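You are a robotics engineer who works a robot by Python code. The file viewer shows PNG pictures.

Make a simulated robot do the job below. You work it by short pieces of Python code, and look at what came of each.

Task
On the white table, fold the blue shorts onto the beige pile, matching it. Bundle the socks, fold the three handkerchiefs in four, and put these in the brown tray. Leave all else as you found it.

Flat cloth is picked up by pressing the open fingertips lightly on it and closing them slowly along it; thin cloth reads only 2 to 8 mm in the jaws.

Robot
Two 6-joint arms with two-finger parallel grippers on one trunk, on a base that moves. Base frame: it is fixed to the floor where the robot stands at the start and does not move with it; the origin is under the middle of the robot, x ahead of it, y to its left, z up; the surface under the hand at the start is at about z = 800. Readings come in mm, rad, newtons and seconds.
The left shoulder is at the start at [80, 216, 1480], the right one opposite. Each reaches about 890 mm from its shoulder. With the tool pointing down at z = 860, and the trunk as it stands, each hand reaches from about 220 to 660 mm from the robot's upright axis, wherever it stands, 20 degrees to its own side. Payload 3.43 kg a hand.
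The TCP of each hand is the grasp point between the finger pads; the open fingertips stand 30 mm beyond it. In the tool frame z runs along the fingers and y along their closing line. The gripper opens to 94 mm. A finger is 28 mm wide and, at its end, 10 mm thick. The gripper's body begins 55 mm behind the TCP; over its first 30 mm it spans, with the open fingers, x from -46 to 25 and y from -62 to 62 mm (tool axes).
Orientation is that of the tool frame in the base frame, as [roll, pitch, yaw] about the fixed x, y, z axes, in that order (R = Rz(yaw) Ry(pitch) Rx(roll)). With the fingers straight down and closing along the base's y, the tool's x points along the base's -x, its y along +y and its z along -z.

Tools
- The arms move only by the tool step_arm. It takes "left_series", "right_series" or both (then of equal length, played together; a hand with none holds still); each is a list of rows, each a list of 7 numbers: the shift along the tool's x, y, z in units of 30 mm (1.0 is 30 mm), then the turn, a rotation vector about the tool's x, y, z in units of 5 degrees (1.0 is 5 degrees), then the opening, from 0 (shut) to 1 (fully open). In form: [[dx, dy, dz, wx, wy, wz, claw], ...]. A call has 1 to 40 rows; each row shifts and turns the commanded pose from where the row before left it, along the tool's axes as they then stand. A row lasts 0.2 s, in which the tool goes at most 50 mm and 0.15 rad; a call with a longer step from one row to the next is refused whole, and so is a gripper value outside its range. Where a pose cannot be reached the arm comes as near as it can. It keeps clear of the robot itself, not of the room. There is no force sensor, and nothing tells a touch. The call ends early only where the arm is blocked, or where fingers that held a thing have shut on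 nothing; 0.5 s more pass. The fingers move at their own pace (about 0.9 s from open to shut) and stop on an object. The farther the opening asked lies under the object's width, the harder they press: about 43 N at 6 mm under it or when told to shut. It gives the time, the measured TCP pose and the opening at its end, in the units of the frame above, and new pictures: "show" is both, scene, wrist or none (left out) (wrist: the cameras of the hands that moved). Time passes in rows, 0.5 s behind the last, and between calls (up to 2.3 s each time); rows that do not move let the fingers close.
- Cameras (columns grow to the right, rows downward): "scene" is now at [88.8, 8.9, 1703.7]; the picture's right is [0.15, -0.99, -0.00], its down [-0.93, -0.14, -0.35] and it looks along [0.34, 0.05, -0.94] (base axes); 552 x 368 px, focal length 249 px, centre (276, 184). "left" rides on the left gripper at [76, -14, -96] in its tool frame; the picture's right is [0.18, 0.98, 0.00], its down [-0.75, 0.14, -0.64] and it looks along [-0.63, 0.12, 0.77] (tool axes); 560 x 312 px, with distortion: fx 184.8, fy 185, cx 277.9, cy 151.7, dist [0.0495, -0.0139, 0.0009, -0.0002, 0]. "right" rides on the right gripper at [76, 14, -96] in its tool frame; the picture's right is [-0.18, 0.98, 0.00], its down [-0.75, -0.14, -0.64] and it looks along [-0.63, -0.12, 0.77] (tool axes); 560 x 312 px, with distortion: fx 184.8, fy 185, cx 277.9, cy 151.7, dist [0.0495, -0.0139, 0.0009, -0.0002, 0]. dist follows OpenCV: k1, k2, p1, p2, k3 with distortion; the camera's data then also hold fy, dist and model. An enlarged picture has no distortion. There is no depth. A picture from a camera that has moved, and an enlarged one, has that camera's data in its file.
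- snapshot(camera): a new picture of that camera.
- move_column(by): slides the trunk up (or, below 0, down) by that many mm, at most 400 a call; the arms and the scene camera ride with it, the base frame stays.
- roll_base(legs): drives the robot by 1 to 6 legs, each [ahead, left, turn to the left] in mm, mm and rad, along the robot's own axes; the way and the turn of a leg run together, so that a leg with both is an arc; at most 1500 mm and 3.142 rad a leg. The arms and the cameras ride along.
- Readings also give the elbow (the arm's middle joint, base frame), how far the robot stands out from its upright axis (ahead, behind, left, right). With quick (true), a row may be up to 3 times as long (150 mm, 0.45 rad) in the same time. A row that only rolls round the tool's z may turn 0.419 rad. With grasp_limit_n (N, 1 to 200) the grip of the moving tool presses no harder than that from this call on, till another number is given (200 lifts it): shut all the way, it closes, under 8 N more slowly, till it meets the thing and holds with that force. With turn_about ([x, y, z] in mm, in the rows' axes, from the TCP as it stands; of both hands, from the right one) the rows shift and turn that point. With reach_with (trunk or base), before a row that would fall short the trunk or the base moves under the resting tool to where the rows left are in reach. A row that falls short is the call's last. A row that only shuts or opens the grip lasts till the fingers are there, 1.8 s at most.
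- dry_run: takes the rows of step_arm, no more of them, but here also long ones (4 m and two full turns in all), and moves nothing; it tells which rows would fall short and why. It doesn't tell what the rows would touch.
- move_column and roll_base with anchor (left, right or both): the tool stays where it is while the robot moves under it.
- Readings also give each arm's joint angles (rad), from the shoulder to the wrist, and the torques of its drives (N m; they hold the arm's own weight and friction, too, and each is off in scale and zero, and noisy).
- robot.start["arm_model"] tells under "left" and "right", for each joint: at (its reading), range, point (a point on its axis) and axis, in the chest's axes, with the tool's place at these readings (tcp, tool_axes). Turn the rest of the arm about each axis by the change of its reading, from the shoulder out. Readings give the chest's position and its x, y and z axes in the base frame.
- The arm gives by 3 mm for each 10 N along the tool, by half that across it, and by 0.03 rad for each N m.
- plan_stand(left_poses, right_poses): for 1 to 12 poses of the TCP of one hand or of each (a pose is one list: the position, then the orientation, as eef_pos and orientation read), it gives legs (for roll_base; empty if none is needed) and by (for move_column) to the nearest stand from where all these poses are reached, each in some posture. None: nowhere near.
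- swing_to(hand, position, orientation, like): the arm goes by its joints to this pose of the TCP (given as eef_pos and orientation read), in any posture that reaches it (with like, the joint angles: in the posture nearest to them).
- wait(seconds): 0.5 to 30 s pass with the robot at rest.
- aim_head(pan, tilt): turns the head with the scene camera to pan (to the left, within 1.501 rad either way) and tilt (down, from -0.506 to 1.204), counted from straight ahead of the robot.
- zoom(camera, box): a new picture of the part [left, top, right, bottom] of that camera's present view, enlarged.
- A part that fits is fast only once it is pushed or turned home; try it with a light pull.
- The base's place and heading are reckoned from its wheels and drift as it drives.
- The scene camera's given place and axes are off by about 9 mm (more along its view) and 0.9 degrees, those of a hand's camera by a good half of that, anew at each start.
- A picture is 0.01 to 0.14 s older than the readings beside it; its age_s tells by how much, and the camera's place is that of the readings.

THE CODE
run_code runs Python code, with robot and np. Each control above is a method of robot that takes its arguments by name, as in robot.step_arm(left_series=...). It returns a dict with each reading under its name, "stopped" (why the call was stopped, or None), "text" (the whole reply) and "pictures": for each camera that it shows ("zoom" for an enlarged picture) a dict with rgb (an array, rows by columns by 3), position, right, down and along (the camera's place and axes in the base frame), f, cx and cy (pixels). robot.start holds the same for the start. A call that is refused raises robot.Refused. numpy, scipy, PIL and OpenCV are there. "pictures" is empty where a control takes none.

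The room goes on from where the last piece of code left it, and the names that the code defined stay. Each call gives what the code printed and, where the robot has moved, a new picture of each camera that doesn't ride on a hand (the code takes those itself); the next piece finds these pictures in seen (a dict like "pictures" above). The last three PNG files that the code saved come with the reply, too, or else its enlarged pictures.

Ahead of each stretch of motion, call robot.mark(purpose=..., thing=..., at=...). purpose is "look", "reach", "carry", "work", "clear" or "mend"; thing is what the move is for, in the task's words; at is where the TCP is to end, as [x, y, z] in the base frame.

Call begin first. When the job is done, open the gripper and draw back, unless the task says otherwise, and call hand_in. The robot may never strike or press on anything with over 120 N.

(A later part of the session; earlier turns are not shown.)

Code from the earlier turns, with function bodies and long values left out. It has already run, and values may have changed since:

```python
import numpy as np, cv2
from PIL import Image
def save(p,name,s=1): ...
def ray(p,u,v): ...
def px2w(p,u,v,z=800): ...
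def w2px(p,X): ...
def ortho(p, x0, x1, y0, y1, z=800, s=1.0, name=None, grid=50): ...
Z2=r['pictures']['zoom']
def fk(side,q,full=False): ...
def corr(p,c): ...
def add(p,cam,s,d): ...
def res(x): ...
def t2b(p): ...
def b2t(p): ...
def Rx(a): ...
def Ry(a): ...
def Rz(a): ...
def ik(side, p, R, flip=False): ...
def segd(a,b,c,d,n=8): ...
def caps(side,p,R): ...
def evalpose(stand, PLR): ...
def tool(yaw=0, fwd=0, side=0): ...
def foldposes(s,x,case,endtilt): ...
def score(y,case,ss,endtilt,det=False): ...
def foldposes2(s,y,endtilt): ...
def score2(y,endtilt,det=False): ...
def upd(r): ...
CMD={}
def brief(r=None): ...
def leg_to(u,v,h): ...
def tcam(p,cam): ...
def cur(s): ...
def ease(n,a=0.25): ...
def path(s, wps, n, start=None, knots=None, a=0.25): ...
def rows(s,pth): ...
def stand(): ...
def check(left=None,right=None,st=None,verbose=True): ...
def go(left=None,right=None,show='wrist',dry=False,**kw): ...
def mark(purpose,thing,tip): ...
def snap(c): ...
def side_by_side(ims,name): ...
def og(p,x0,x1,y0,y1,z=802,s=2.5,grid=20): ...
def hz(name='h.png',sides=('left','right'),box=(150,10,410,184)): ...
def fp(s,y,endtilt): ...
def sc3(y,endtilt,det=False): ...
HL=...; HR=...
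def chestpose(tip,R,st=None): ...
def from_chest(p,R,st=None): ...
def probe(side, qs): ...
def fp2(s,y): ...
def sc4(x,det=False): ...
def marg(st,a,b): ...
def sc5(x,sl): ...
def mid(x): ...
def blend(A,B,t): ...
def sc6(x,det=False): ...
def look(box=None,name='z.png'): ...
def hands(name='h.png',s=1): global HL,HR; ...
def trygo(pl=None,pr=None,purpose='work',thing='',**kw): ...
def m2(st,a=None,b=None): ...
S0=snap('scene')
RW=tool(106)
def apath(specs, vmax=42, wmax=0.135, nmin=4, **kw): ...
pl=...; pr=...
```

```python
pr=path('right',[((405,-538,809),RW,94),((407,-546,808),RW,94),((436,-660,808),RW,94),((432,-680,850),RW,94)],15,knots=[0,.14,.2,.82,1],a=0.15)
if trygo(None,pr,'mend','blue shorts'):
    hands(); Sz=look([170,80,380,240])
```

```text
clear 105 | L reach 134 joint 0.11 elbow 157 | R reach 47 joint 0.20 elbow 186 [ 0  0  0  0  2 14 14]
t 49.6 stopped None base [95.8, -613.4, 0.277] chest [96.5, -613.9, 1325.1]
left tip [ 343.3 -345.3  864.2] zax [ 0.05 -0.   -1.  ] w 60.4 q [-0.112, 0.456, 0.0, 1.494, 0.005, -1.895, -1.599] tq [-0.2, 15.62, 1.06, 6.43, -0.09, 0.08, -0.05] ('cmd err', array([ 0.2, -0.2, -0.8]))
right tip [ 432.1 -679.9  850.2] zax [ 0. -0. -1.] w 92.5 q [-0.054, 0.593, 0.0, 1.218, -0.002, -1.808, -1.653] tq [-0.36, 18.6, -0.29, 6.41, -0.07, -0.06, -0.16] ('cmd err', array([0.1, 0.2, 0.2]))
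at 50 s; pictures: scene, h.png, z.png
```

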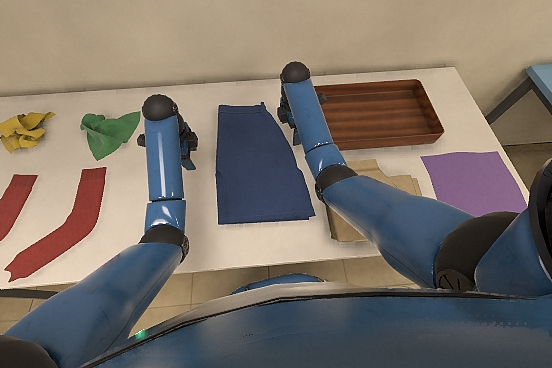

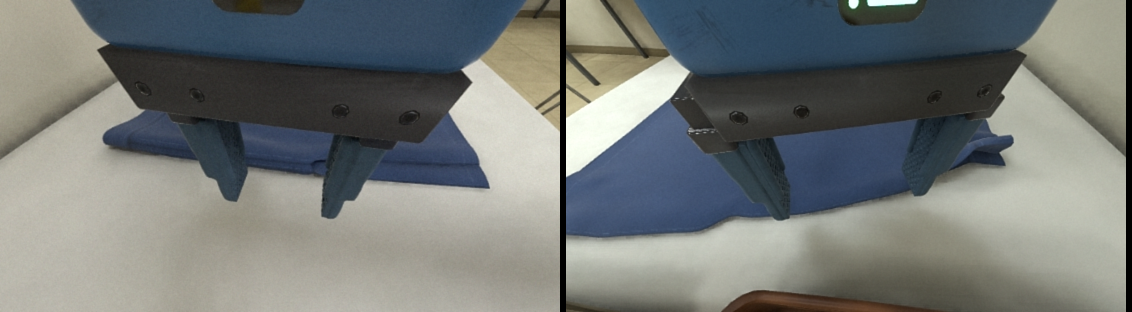

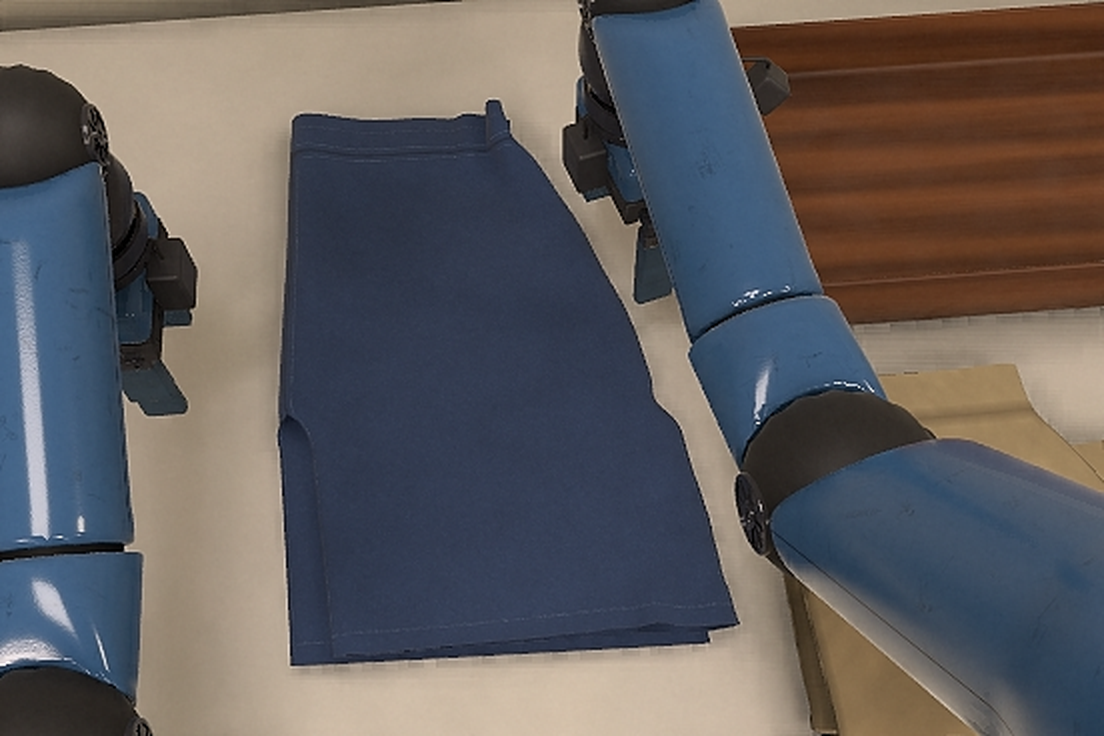

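```python
Image.fromarray(og(Sz,80,660,-780,-360,z=807,s=1.6,grid=20)).save('a.png')
Sq=tcam(robot.zoom(camera='scene',box=[300,140,450,260])['pictures']['zoom'],'scene')
# pile height by two views of the waistband's far right corner
Zc=tcam(Z2,'scene')
def tri(obs):
    A=np.zeros((3,3)); b=np.zeros(3)
    for p,u,v in obs:
        d=ray(p,u,v); d/=np.linalg.norm(d); M=np.eye(3)-np.outer(d,d); A+=M; b+=M@p['position']
    return np.linalg.solve(A,b)
print(tri([(Zc,365/2,180/2),(Sz,1017/2,365/2)]))
side_by_side([og(Sq,20,380,-1120,-720,z=830,s=1.6,grid=20),og(Zc,20,380,-1120,-720,z=830,s=1.6,grid=20)],'b.png')
```

```text
[ 310.41165421 -957.51313505  829.02322194]
at 50 s; pictures: a.png, b.png
```

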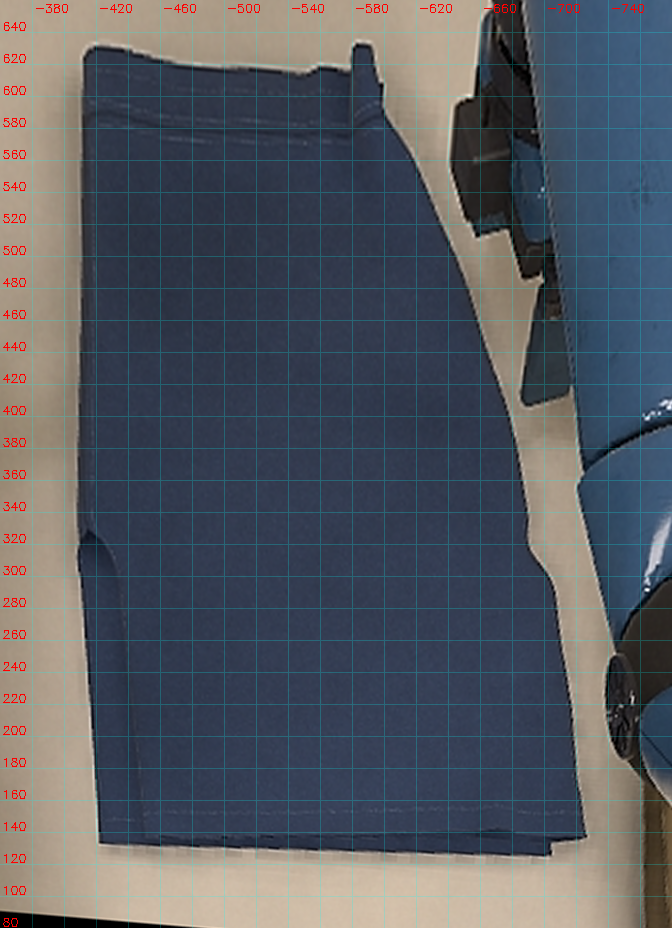

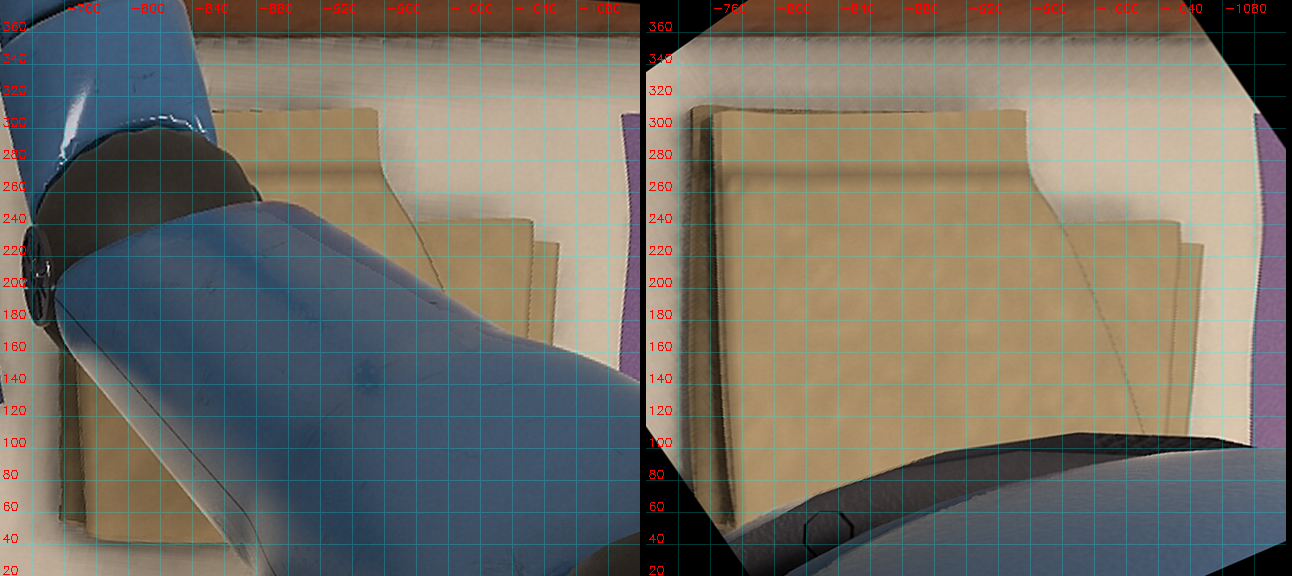

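```python
TL=tool(-90); TR=tool(90)
pl,pr=apath({'left':[((338,-425,835),TL,64),((338,-436,802),TL,64)],'right':[((345,-655,838),tool(92),66),((338,-650,802),TR,64)]},knots=[0,.65,1],a=0.35,nmin=10)
cl_=[((338,-436,802),TL,g) for g in np.r_[np.linspace(64,0,11)[1:],0,0]]; cr_=[((338,-650,802),TR,g) for g in np.r_[np.linspace(64,0,11)[1:],0,0]]
if trygo(pl,pr,'reach','blue shorts'):
    if trygo(cl_,cr_,'reach','blue shorts'): hz(); look([170,80,380,240])
```

```text
clear 118 | L reach 94 joint 0.11 elbow 156 | R reach 88 joint 0.08 elbow 134 [9 9 1 1 0 4 9]
t 52.1 stopped None base [95.8, -613.4, 0.277] chest [94.8, -614.4, 1325.3]
left tip [ 338.4 -436.7  805.9] zax [ 0.01  0.   -1.  ] w 63.2 q [-0.293, 0.461, 0.0, 1.297, -0.003, -1.749, -1.421] tq [0.07, 10.63, 1.13, 2.9, 0.04, -0.26, 0.08] ('cmd err', array([ 0.1, -0.8,  3.9]))
right tip [ 337.8 -650.3  805.1] zax [ 0. -0. -1.] w 63.6 q [-0.155, 0.328, 0.0, 1.501, -0.002, -1.829, -1.276] tq [-0.54, 11.31, -0.42, 4.8, 0.18, -0.04, -0.16] ('cmd err', array([-0.2, -0.3,  3.1]))
clear 118 | L reach 93 joint 0.26 elbow 159 | R reach 133 joint 0.19 elbow 135 [0 0 0 0 0 0 0]
t 58.7 stopped None base [95.8, -613.4, 0.277] chest [94.5, -614.5, 1325.2]
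left tip [ 338.  -437.3  806.2] zax [ 0.01  0.   -1.  ] w 9.9 q [-0.293, 0.463, 0.0, 1.295, -0.002, -1.752, -1.422] tq [0.83, 11.95, 1.28, 3.67, -0.36, 0.04, 0.01] ('cmd err', array([-0.3, -1.3,  4.2]))
right tip [ 337.2 -649.3  805.5] zax [ 0.01  0.   -1.  ] w 6.5 q [-0.157, 0.325, 0.0, 1.506, -0.002, -1.827, -1.271] tq [0.14, 10.58, -0.25, 4.29, -0.09, -0.12, -0.18] ('cmd err', array([-0.9,  0.7,  3.5]))
at 59 s; pictures: scene, h.png, z.png
```

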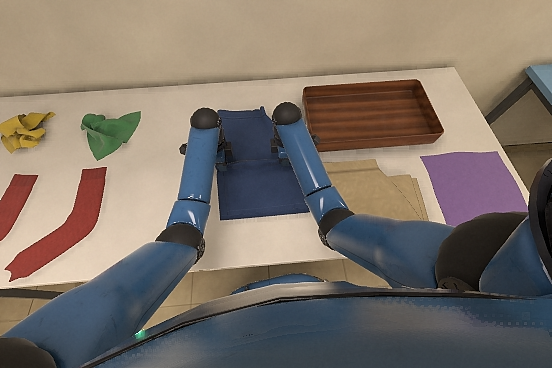

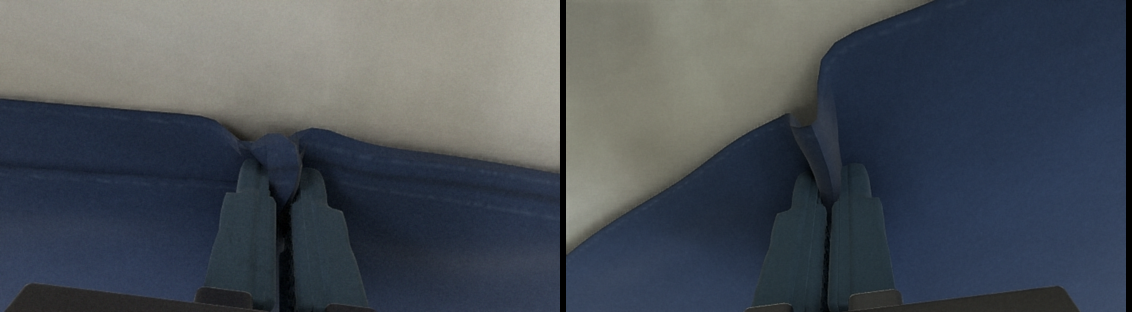

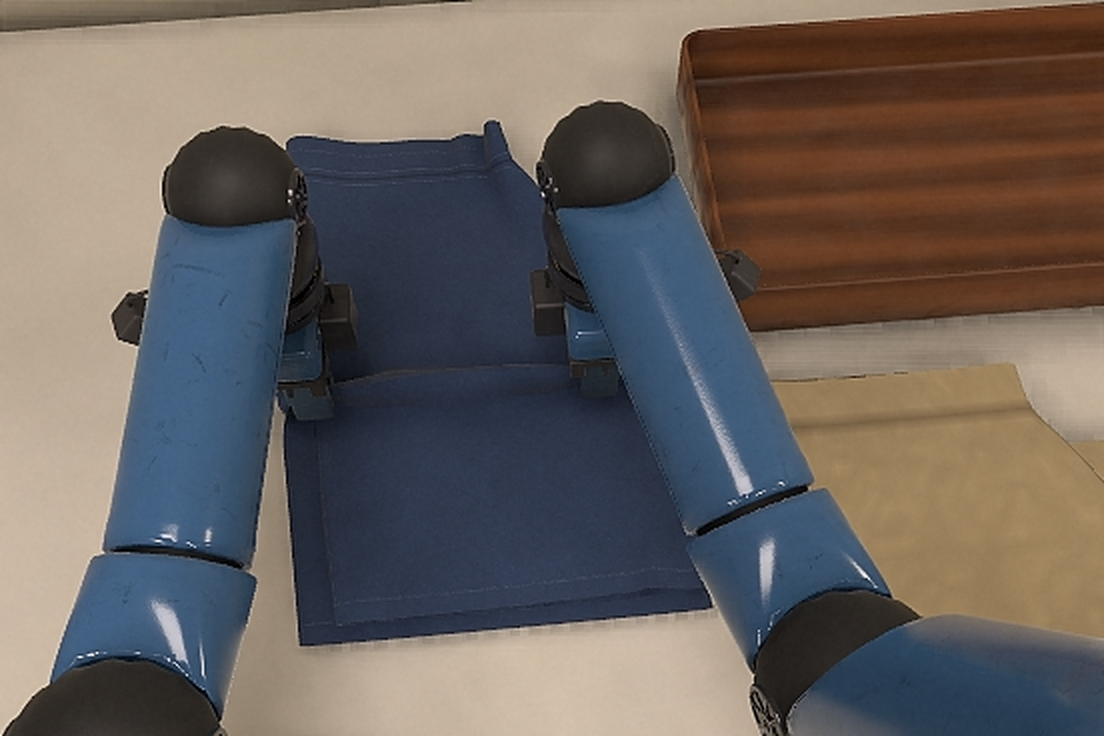

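```python
pl,pr=apath({'left':[((338,-436,900),tool(-90,12),0)],'right':[((338,-650,900),tool(90,12),0)]},vmax=16,a=0.3)
if trygo(pl,pr,'carry','blue shorts'): hands(); look([170,80,380,240])
```

```text
clear 118 | L reach 96 joint 0.13 elbow 145 | R reach 136 joint 0.06 elbow 128 [0 0 8 8 0 8 8]
t 60.9 stopped None base [95.8, -613.4, 0.277] chest [96.6, -614.0, 1325.1]
left tip [ 337.7 -436.7  899.8] zax [ 0.2   0.   -0.98] w 6.8 q [-0.307, 0.391, 0.0, 1.7, -0.035, -1.888, -1.422] tq [1.0, 15.04, 1.36, 5.76, -0.41, 0.23, 0.02] ('cmd err', array([-0.2, -0.7, -0.1]))
right tip [ 338.  -649.3  899.9] zax [ 0.2   0.   -0.98] w 6.5 q [-0.187, 0.281, 0.0, 1.869, -0.066, -1.955, -1.267] tq [0.19, 13.24, -0.32, 6.63, -0.41, 0.18, -0.19] ('cmd err', array([ 0.1,  0.5, -0. ]))
at 61 s; pictures: scene, h.png, z.png
```

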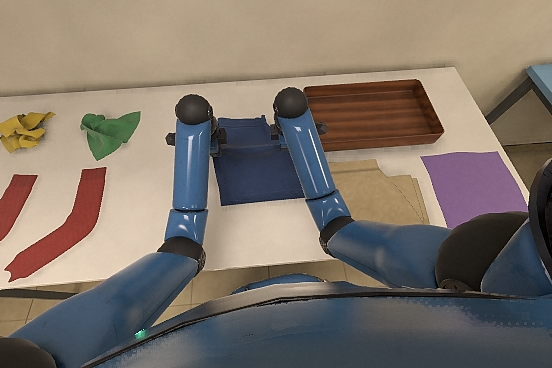

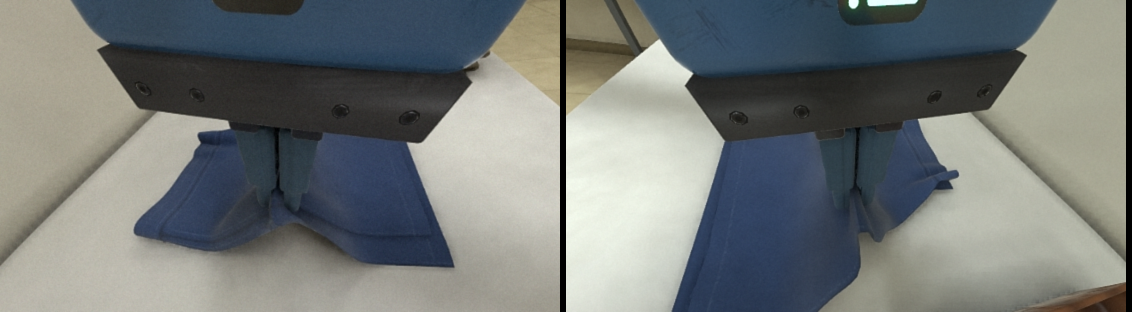

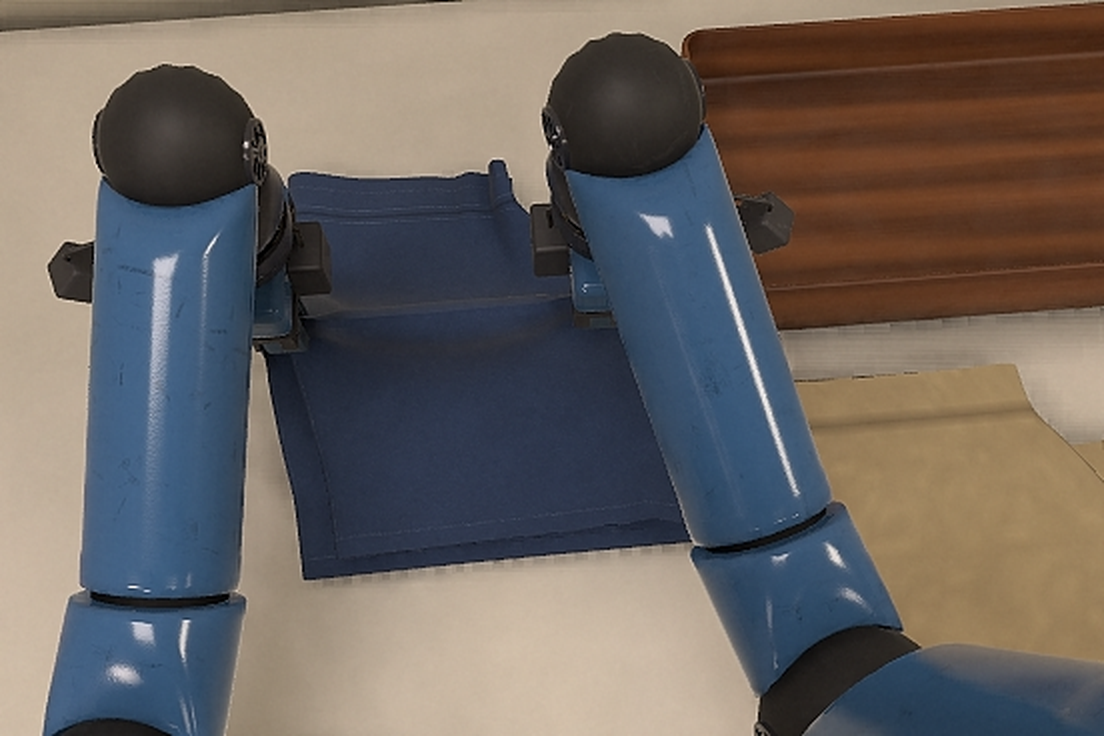

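```python
mark('carry','blue shorts',(338,-436,1035))
r=upd(robot.move_column(by=135)); CMD.clear()
pl,pr=apath({'left':[((380,-436,1110),tool(-90,22),0),((500,-436,1150),tool(-90,30),0)],'right':[((380,-650,1110),tool(90,22),0),((500,-650,1150),tool(90,30),0)]},vmax=26,a=0.35)
if trygo(pl,pr,'carry','blue shorts'): hands(); look([150,40,420,260])
```

```text
clear 117 | L reach 116 joint 0.10 elbow 280 | R reach 163 joint 0.02 elbow 262 [ 0 11  3  0 11  3  0]
t 66.6 stopped None base [95.8, -613.4, 0.277] chest [97.1, -613.8, 1459.8]
left tip [ 500.4 -435.1 1150.9] zax [ 0.5  -0.   -0.87] w 6.6 q [-0.276, 0.737, 0.0, 1.401, -0.059, -1.621, -1.457] tq [2.1, 19.47, 0.99, 7.18, -0.51, 0.81, -0.01] ('cmd err', array([0.5, 1. , 1. ]))
right tip [ 499.1 -648.8 1151.1] zax [ 0.5  -0.01 -0.87] w 6.5 q [-0.134, 0.613, 0.0, 1.635, -0.145, -1.742, -1.356] tq [0.66, 18.2, -0.22, 6.88, -0.73, 0.81, -0.15] ('cmd err', array([-0.9,  1.4,  1.1]))
at 68 s; pictures: scene, h.png, z.png
```

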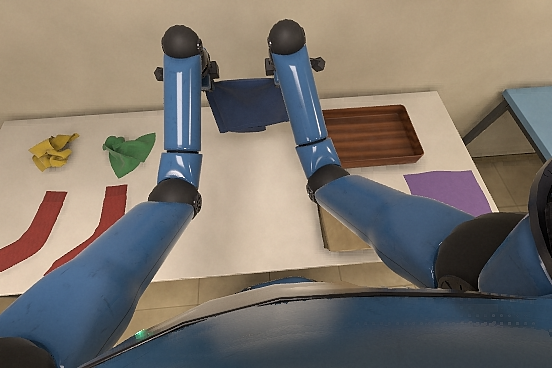

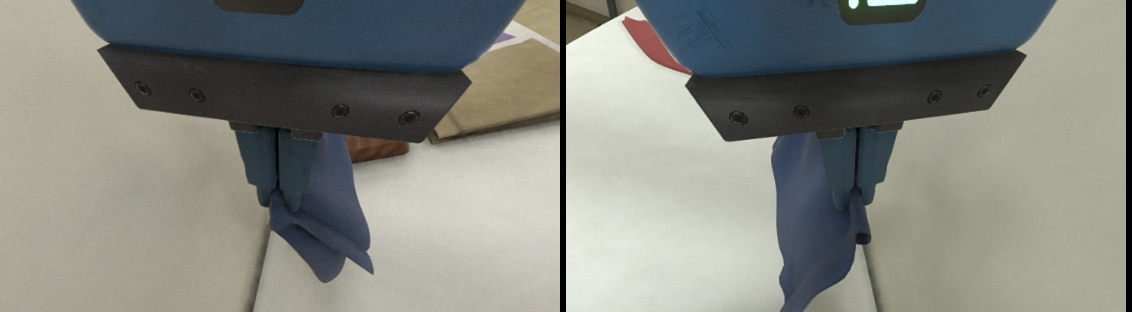

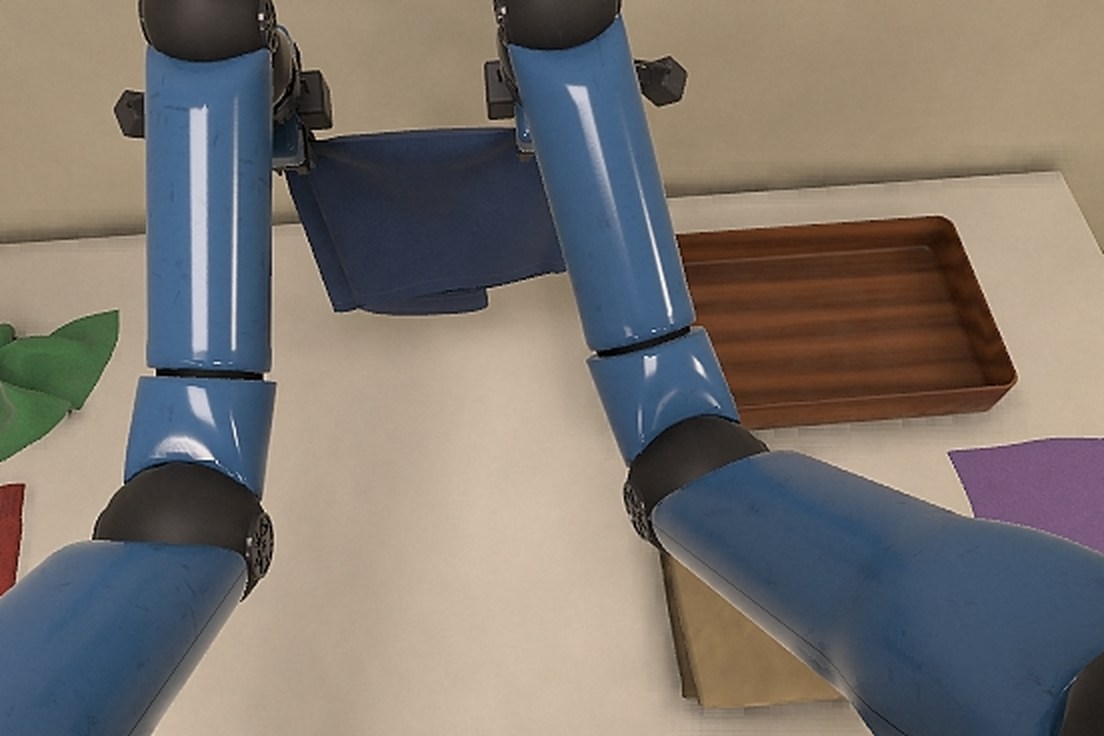

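```python
st=(-385,-947,0.144,1460)
for u,z,f in [(335,1080,30),(270,1025,35),(160,930,42),(62,848,50)]: print(m2(st,((u,-797,z),tool(-90,f)),((u,-1011,z),tool(90,f))))
mark('carry','blue shorts',(335,-797,1150))
r=upd(robot.roll_base(legs=[leg_to(-385,-947,0.144)])); CMD.clear(); brief(); print(stand())
hands(); Sz=look([150,40,420,260])
side_by_side([og(Sz,0,400,-1120,-700,z=830,s=1.6,grid=20),og(HL,0,400,-1120,-700,z=830,s=1.6,grid=20)],'b.png')
```

```text
cl 118 l reach 97 joint 0.57 elb 337 q[-0.28  0.66  1.3  -0.07 -1.44 -1.45] | r reach 143 joint 0.45 elb 306 q[-0.13  0.53  1.54 -0.14 -1.56 -1.33]
cl 118 l reach 148 joint 0.67 elb 277 q[-0.3   0.38  1.56 -0.09 -1.34 -1.42] | r reach 188 joint 0.59 elb 259 q[-0.18  0.26  1.74 -0.19 -1.42 -1.27]
cl 118 l reach 186 joint 0.61 elb 237 q[-0.36 -0.02  1.73 -0.17 -1.   -1.31] | r reach 212 joint 0.65 elb 236 q[-0.32 -0.13  1.84 -0.35 -1.06 -1.04]
cl 118 l reach 168 joint 0.50 elb 243 q[-0.47 -0.3   1.65 -0.48 -0.56 -0.94] | r reach 178 joint 0.39 elb 248 q[-0.58 -0.36  1.7  -0.8  -0.79 -0.43]
t 71.7 stopped None base [-24.0, -1001.4, 0.284] chest [-25.2, -999.6, 1459.8]
left tip [ 326.5 -798.6 1150.7] zax [ 0.5  -0.   -0.87] w 6.6 q [-0.278, 0.731, 0.0, 1.408, -0.065, -1.618, -1.459] tq [1.65, 20.2, 1.01, 6.73, -0.55, 0.75, 0.01] 
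right tip [  326.9 -1012.4  1151.5] zax [ 0.5   0.   -0.86] w 6.5 q [-0.133, 0.611, 0.0, 1.639, -0.14, -1.738, -1.354] tq [1.26, 19.28, -0.36, 6.67, -0.76, 0.72, -0.19] 
(np.float64(-390.8789232951994), np.float64(-951.9123212374056), np.float64(0.14833809858913366), np.float64(1459.8))
at 74 s; pictures: scene, h.png, z.png, b.png
```

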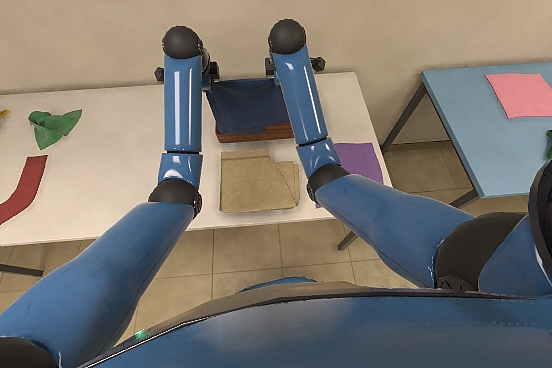

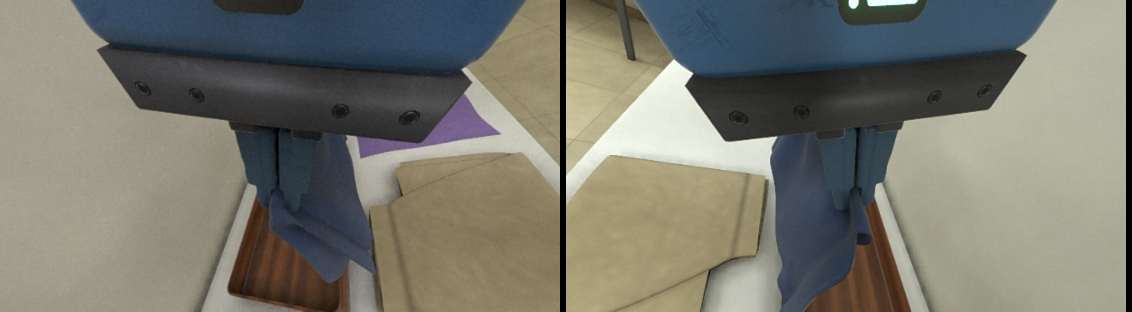

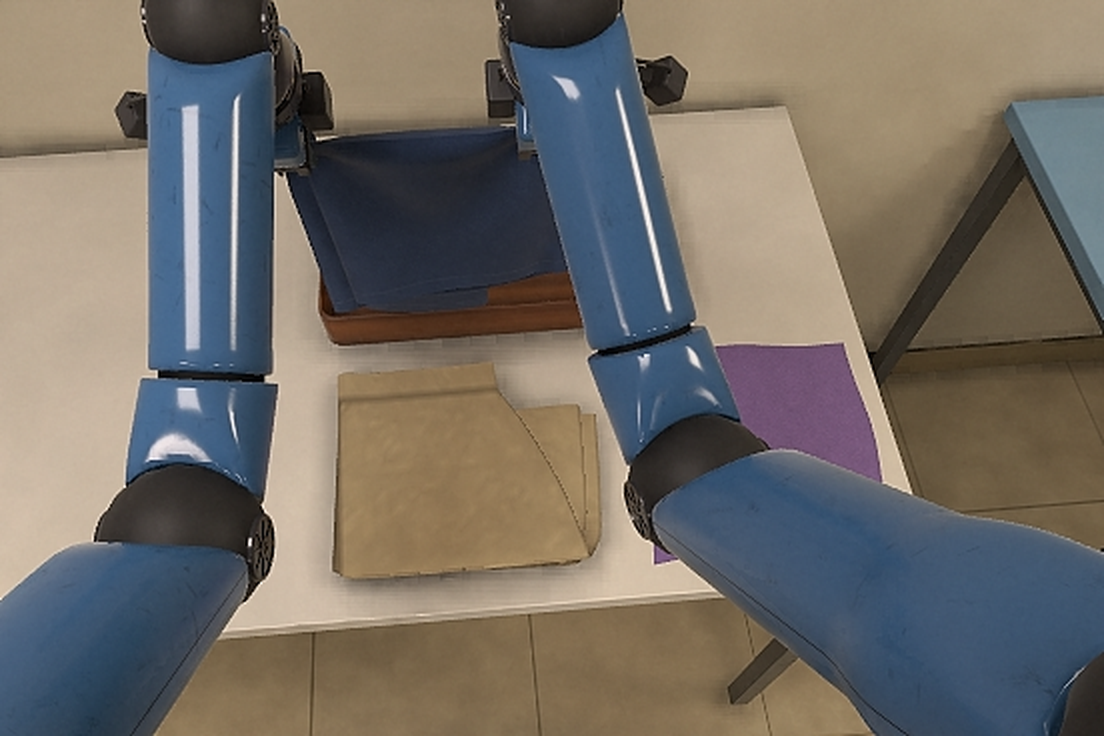

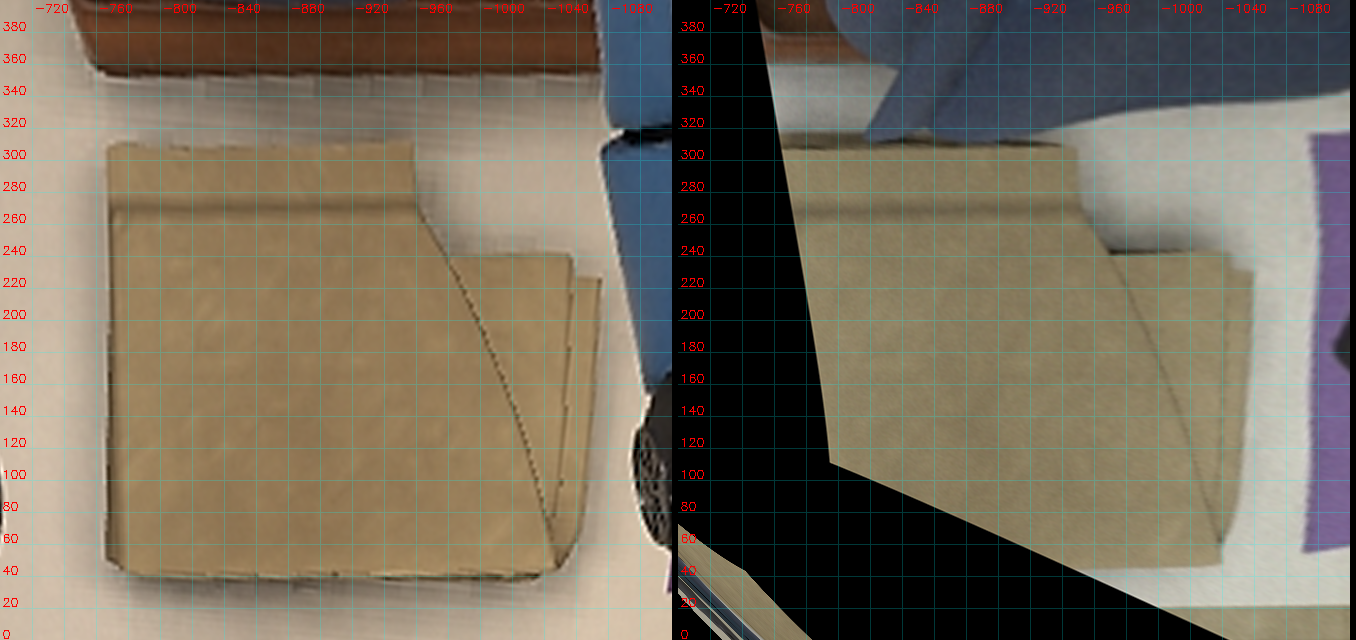

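```python
print(tri([(HL,560-370.5,312-207),(HR,560-(755.5-566),312-256.5),(Sz,494/2,364/2)]), tri([(HL,560-370.5,312-207),(HR,560-(755.5-566),312-256.5)]))
W=[(335,1085,30),(275,1030,34),(165,935,43),(80,868,52),(60,850,55)]
pl,pr=apath({'left':[((u,-797,z),tool(-90,f),0) for u,z,f in W],'right':[((u,-1011,z),tool(90,f),0) for u,z,f in W]},vmax=24,a=0.2)
print(len(pl))
if trygo(pl,pr,'carry','blue shorts'): 
    hands(); Sz=look([180,110,360,250])
```

```text
[ 313.72955602 -959.33527369  815.39493482] [ 313.06319431 -959.31165459  810.52616641]
27
clear 118 | L reach 94 joint 0.40 elbow 236 | R reach 140 joint 0.28 elbow 236 [26  4  0 18  4  0 16]
t 79.4 stopped None base [-24.0, -1001.5, 0.284] chest [-26.0, -1001.5, 1459.9]
left tip [  59.7 -798.7  850.9] zax [ 0.82 -0.   -0.57] w 6.5 q [-0.466, -0.307, 0.0, 1.618, -0.623, -0.454, -0.812] tq [0.92, 1.87, 0.81, 6.59, -0.48, 0.46, 0.06] ('cmd err', array([-0.3, -1.7,  0.9]))
right tip [   58.9 -1011.3   850.6] zax [ 0.82  0.   -0.58] w 6.5 q [-0.62, -0.353, 0.0, 1.653, -0.956, -0.763, -0.264] tq [0.27, 1.46, -0.51, 6.27, -0.75, -0.02, -0.2] ('cmd err', array([-1. , -0.5,  0.7]))
at 80 s; pictures: scene, h.png, z.png
```

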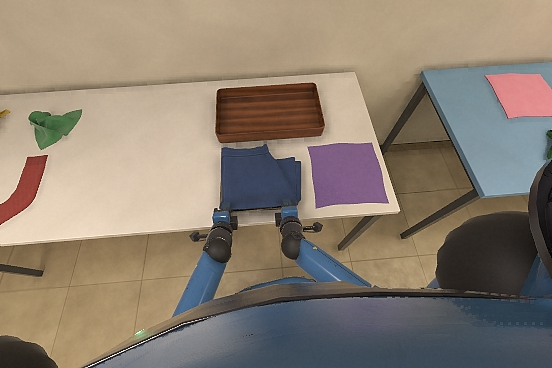

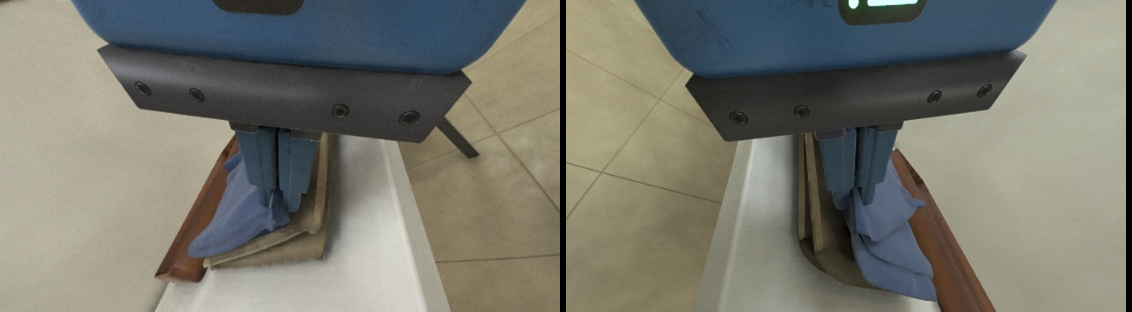

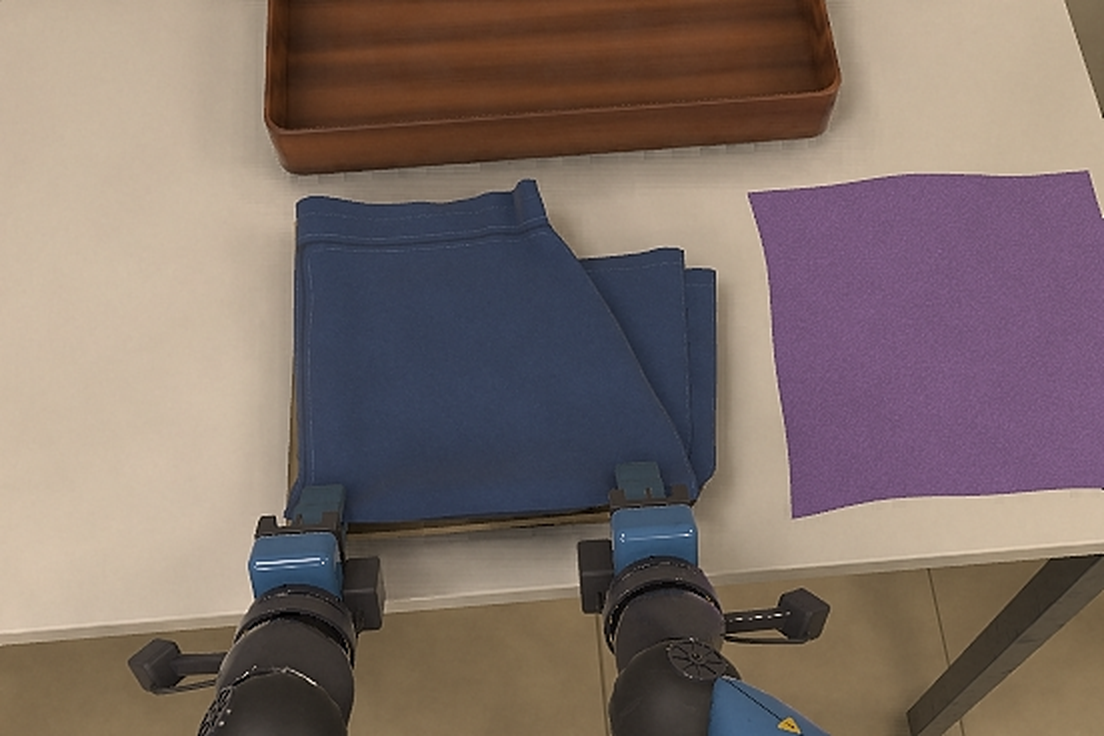

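```python
Image.fromarray(og(Sz,0,400,-1120,-700,z=838,s=2.2,grid=20)).save('b.png'); hz(box=(150,10,410,184))
```

```text
at 80 s; pictures: b.png, h.png
```

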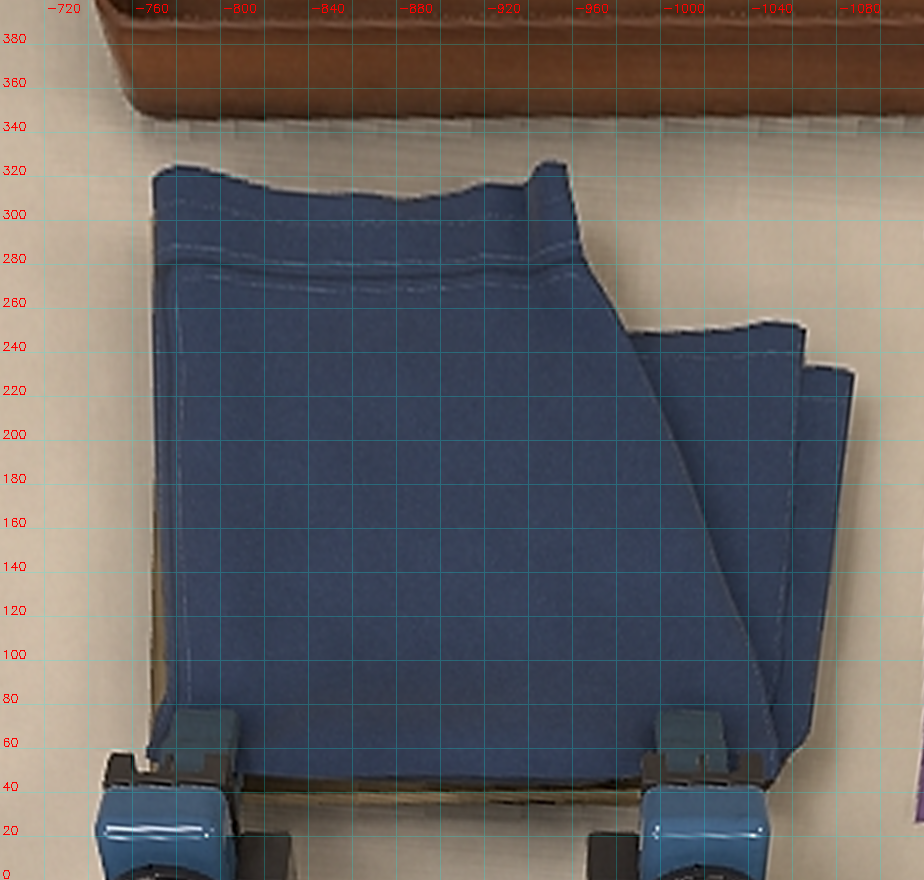

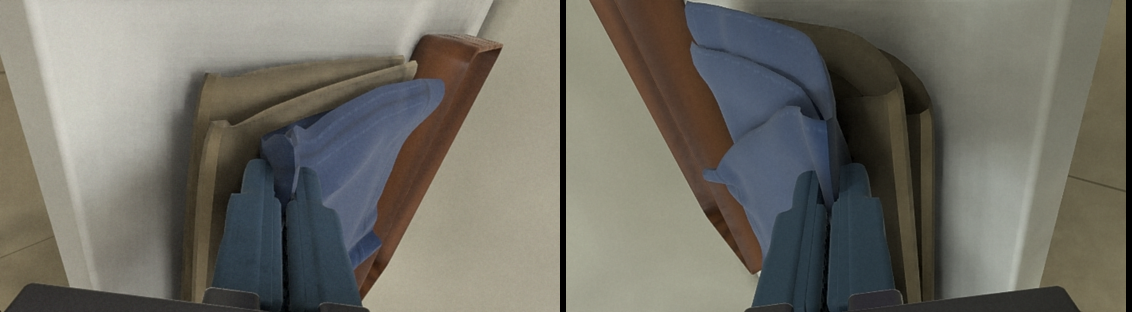

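```python
st=(-255,150,0.144,1400)
for a,b in [((50,430,803),(350,243,803)),((50,300,920),(350,120,920)),((50,170,808),(350,10,808))]: print(m2(st,(a,tool(30,0 if a[2]<900 else 12)),(b,tool(90))))
kn=[0,.2,.5,1]
pl,pr=apath({'left':[((56,-797,843),tool(-90,55),0),((52,-797,848),tool(-90,55),24),((5,-797,866),tool(-90,52),30)],'right':[((56,-1011,843),tool(90,55),0),((52,-1011,848),tool(90,55),24),((5,-1011,866),tool(90,52),30)]},knots=[0,.2,.6,1],nmin=11,a=0.1)
if trygo(pl,pr,'clear','blue shorts'):
    pl,pr=apath({'left':[((-20,-780,900),tool(-60,38),40),((-75,-690,930),tool(30,8),50)],'right':[((30,-1000,915),tool(90,38),40),((190,-880,930),tool(90,5),50)]},knots=[0,.27,1],a=0.15,wmax=0.145)
    trygo(pl,pr,'clear','blue shorts'); Sz=look([180,110,360,250])
```

```text
cl 211 l reach 236 joint 0.33 elb 180 q[ 0.07 -0.26  1.94  0.   -1.68  0.31] | r reach 3 joint 0.38 elb 319 q[-0.39  0.82  0.41 -0.   -1.23 -1.03]
cl 165 l reach 350 joint 0.18 elb 185 q[-0.49 -0.33  2.35 -0.07 -1.82  0.84] | r reach 105 joint 0.15 elb 242 q[-0.19  0.51  1.34 -0.   -1.85 -1.24]
cl 96 l reach 198 joint 0.15 elb 176 q[-0.82 -0.08  1.79  0.   -1.71  1.2 ] | r reach 70 joint 0.45 elb 225 q[ 0.02  0.42  1.13 -0.   -1.56 -1.45]
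clear 118 | L reach 154 joint 0.43 elbow 243 | R reach 160 joint 0.16 elbow 247 [ 0  1 10  0  2 10  1]
t 82.3 stopped None base [-24.0, -1001.5, 0.284] chest [-26.2, -1001.5, 1459.9]
left tip [   4.2 -798.   866.5] zax [ 0.79  0.   -0.61] w 30.6 q [-0.552, -0.449, 0.0, 1.796, -0.62, -0.569, -0.777] tq [0.08, 0.39, 1.06, 6.86, -0.47, 0.73, 0.04] ('cmd err', array([-0.9, -1. ,  0.4]))
right tip [    4.1 -1012.1   866.6] zax [ 0.79 -0.   -0.61] w 30.4 q [-0.815, -0.456, 0.0, 1.799, -0.92, -0.956, -0.195] tq [-0.62, 0.09, -0.41, 6.64, -0.82, 0.09, -0.15] ('cmd err', array([-0.9, -1.1,  0.5]))
clear 118 | L reach 205 joint 0.27 elbow 243 | R reach 78 joint 0.17 elbow 236 [ 1  0 17 17 17  0  9]
t 86.2 stopped None base [-24.0, -1001.5, 0.284] chest [-26.1, -1001.2, 1459.9]
left tip [ -75.2 -691.6  930.9] zax [ 0.14  0.   -0.99] w 50.0 q [0.007, -0.309, 0.0, 2.187, 0.021, -1.733, 0.377] tq [0.16, 3.04, 1.2, 6.15, -0.07, 0.17, 0.07] ('cmd err', array([-0.3, -1.6,  0.9]))
right tip [ 189.4 -880.7  930.8] zax [ 0.09  0.   -1.  ] w 49.3 q [-0.398, 0.504, 0.0, 1.197, -0.044, -1.627, -1.03] tq [0.0, 16.24, -0.3, 7.05, -0.02, -0.03, -0.2] ('cmd err', array([-0.6, -0.8,  0.8]))
at 86 s; pictures: scene, z.png
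```

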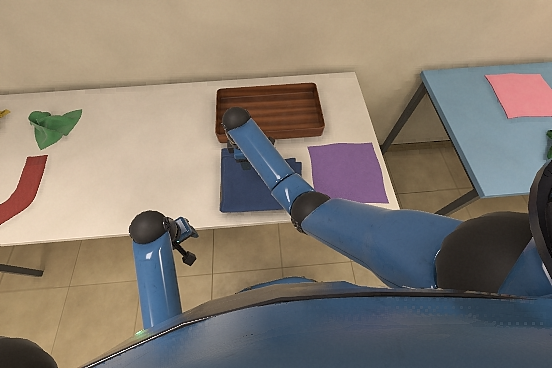

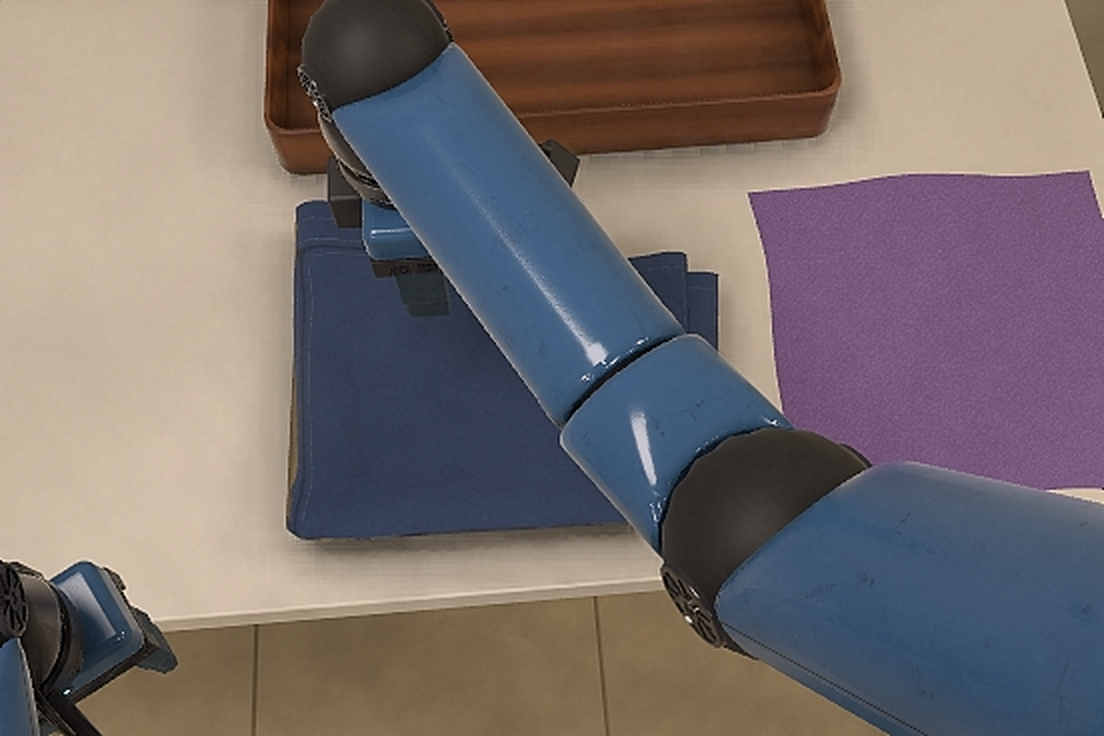

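```python
print('left leg foot',px2w(S0,78,296,0).round(), 'base front at z=200/300/400',[ (px2w(S0,285,275,z)[:2]-np.array([-219,-586])).round() for z in (200,300,400)], [ (px2w(S0,237,290,z)[:2]-np.array([-219,-586])).round() for z in (200,300,400)])
mark('reach','socks',(50,420,850))
r=upd(robot.roll_base(legs=[leg_to(-255,130,0.2)])); CMD.clear(); print(stand())
r=upd(robot.move_column(by=-75)); brief()
Sz=look([120,90,400,290]); hands()
Image.fromarray(og(Sz,-20,700,-150,620,z=803,s=1.4,grid=50)).save('b.png')
```

```text
left leg foot [ 50. 546.   0.] base front at z=200/300/400 [array([260., -50.]), array([248., -46.]), array([236., -42.])] [array([209., 197.]), array([201., 182.]), array([193., 167.])]
(np.float64(-249.86721752894528), np.float64(101.59283244571304), np.float64(0.20697895349634937), np.float64(1459.9))
t 93.4 stopped None base [-25.3, 67.9, 0.337] chest [-26.2, 65.0, 1384.7]
left tip [ 50.9 383.5 855.6] zax [ 0.14  0.01 -0.99] w 50.0 q [0.005, -0.311, 0.0, 2.187, 0.019, -1.733, 0.375] tq [0.44, 2.8, 1.1, 5.64, -0.03, 0.29, -0.01] 
right tip [326.6 210.  856.7] zax [ 0.09  0.01 -1.  ] w 49.3 q [-0.398, 0.503, 0.0, 1.203, -0.045, -1.63, -1.03] tq [-0.15, 17.07, -0.22, 6.46, -0.07, 0.15, -0.16]
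at 93 s; pictures: scene, z.png, h.png, b.png
```

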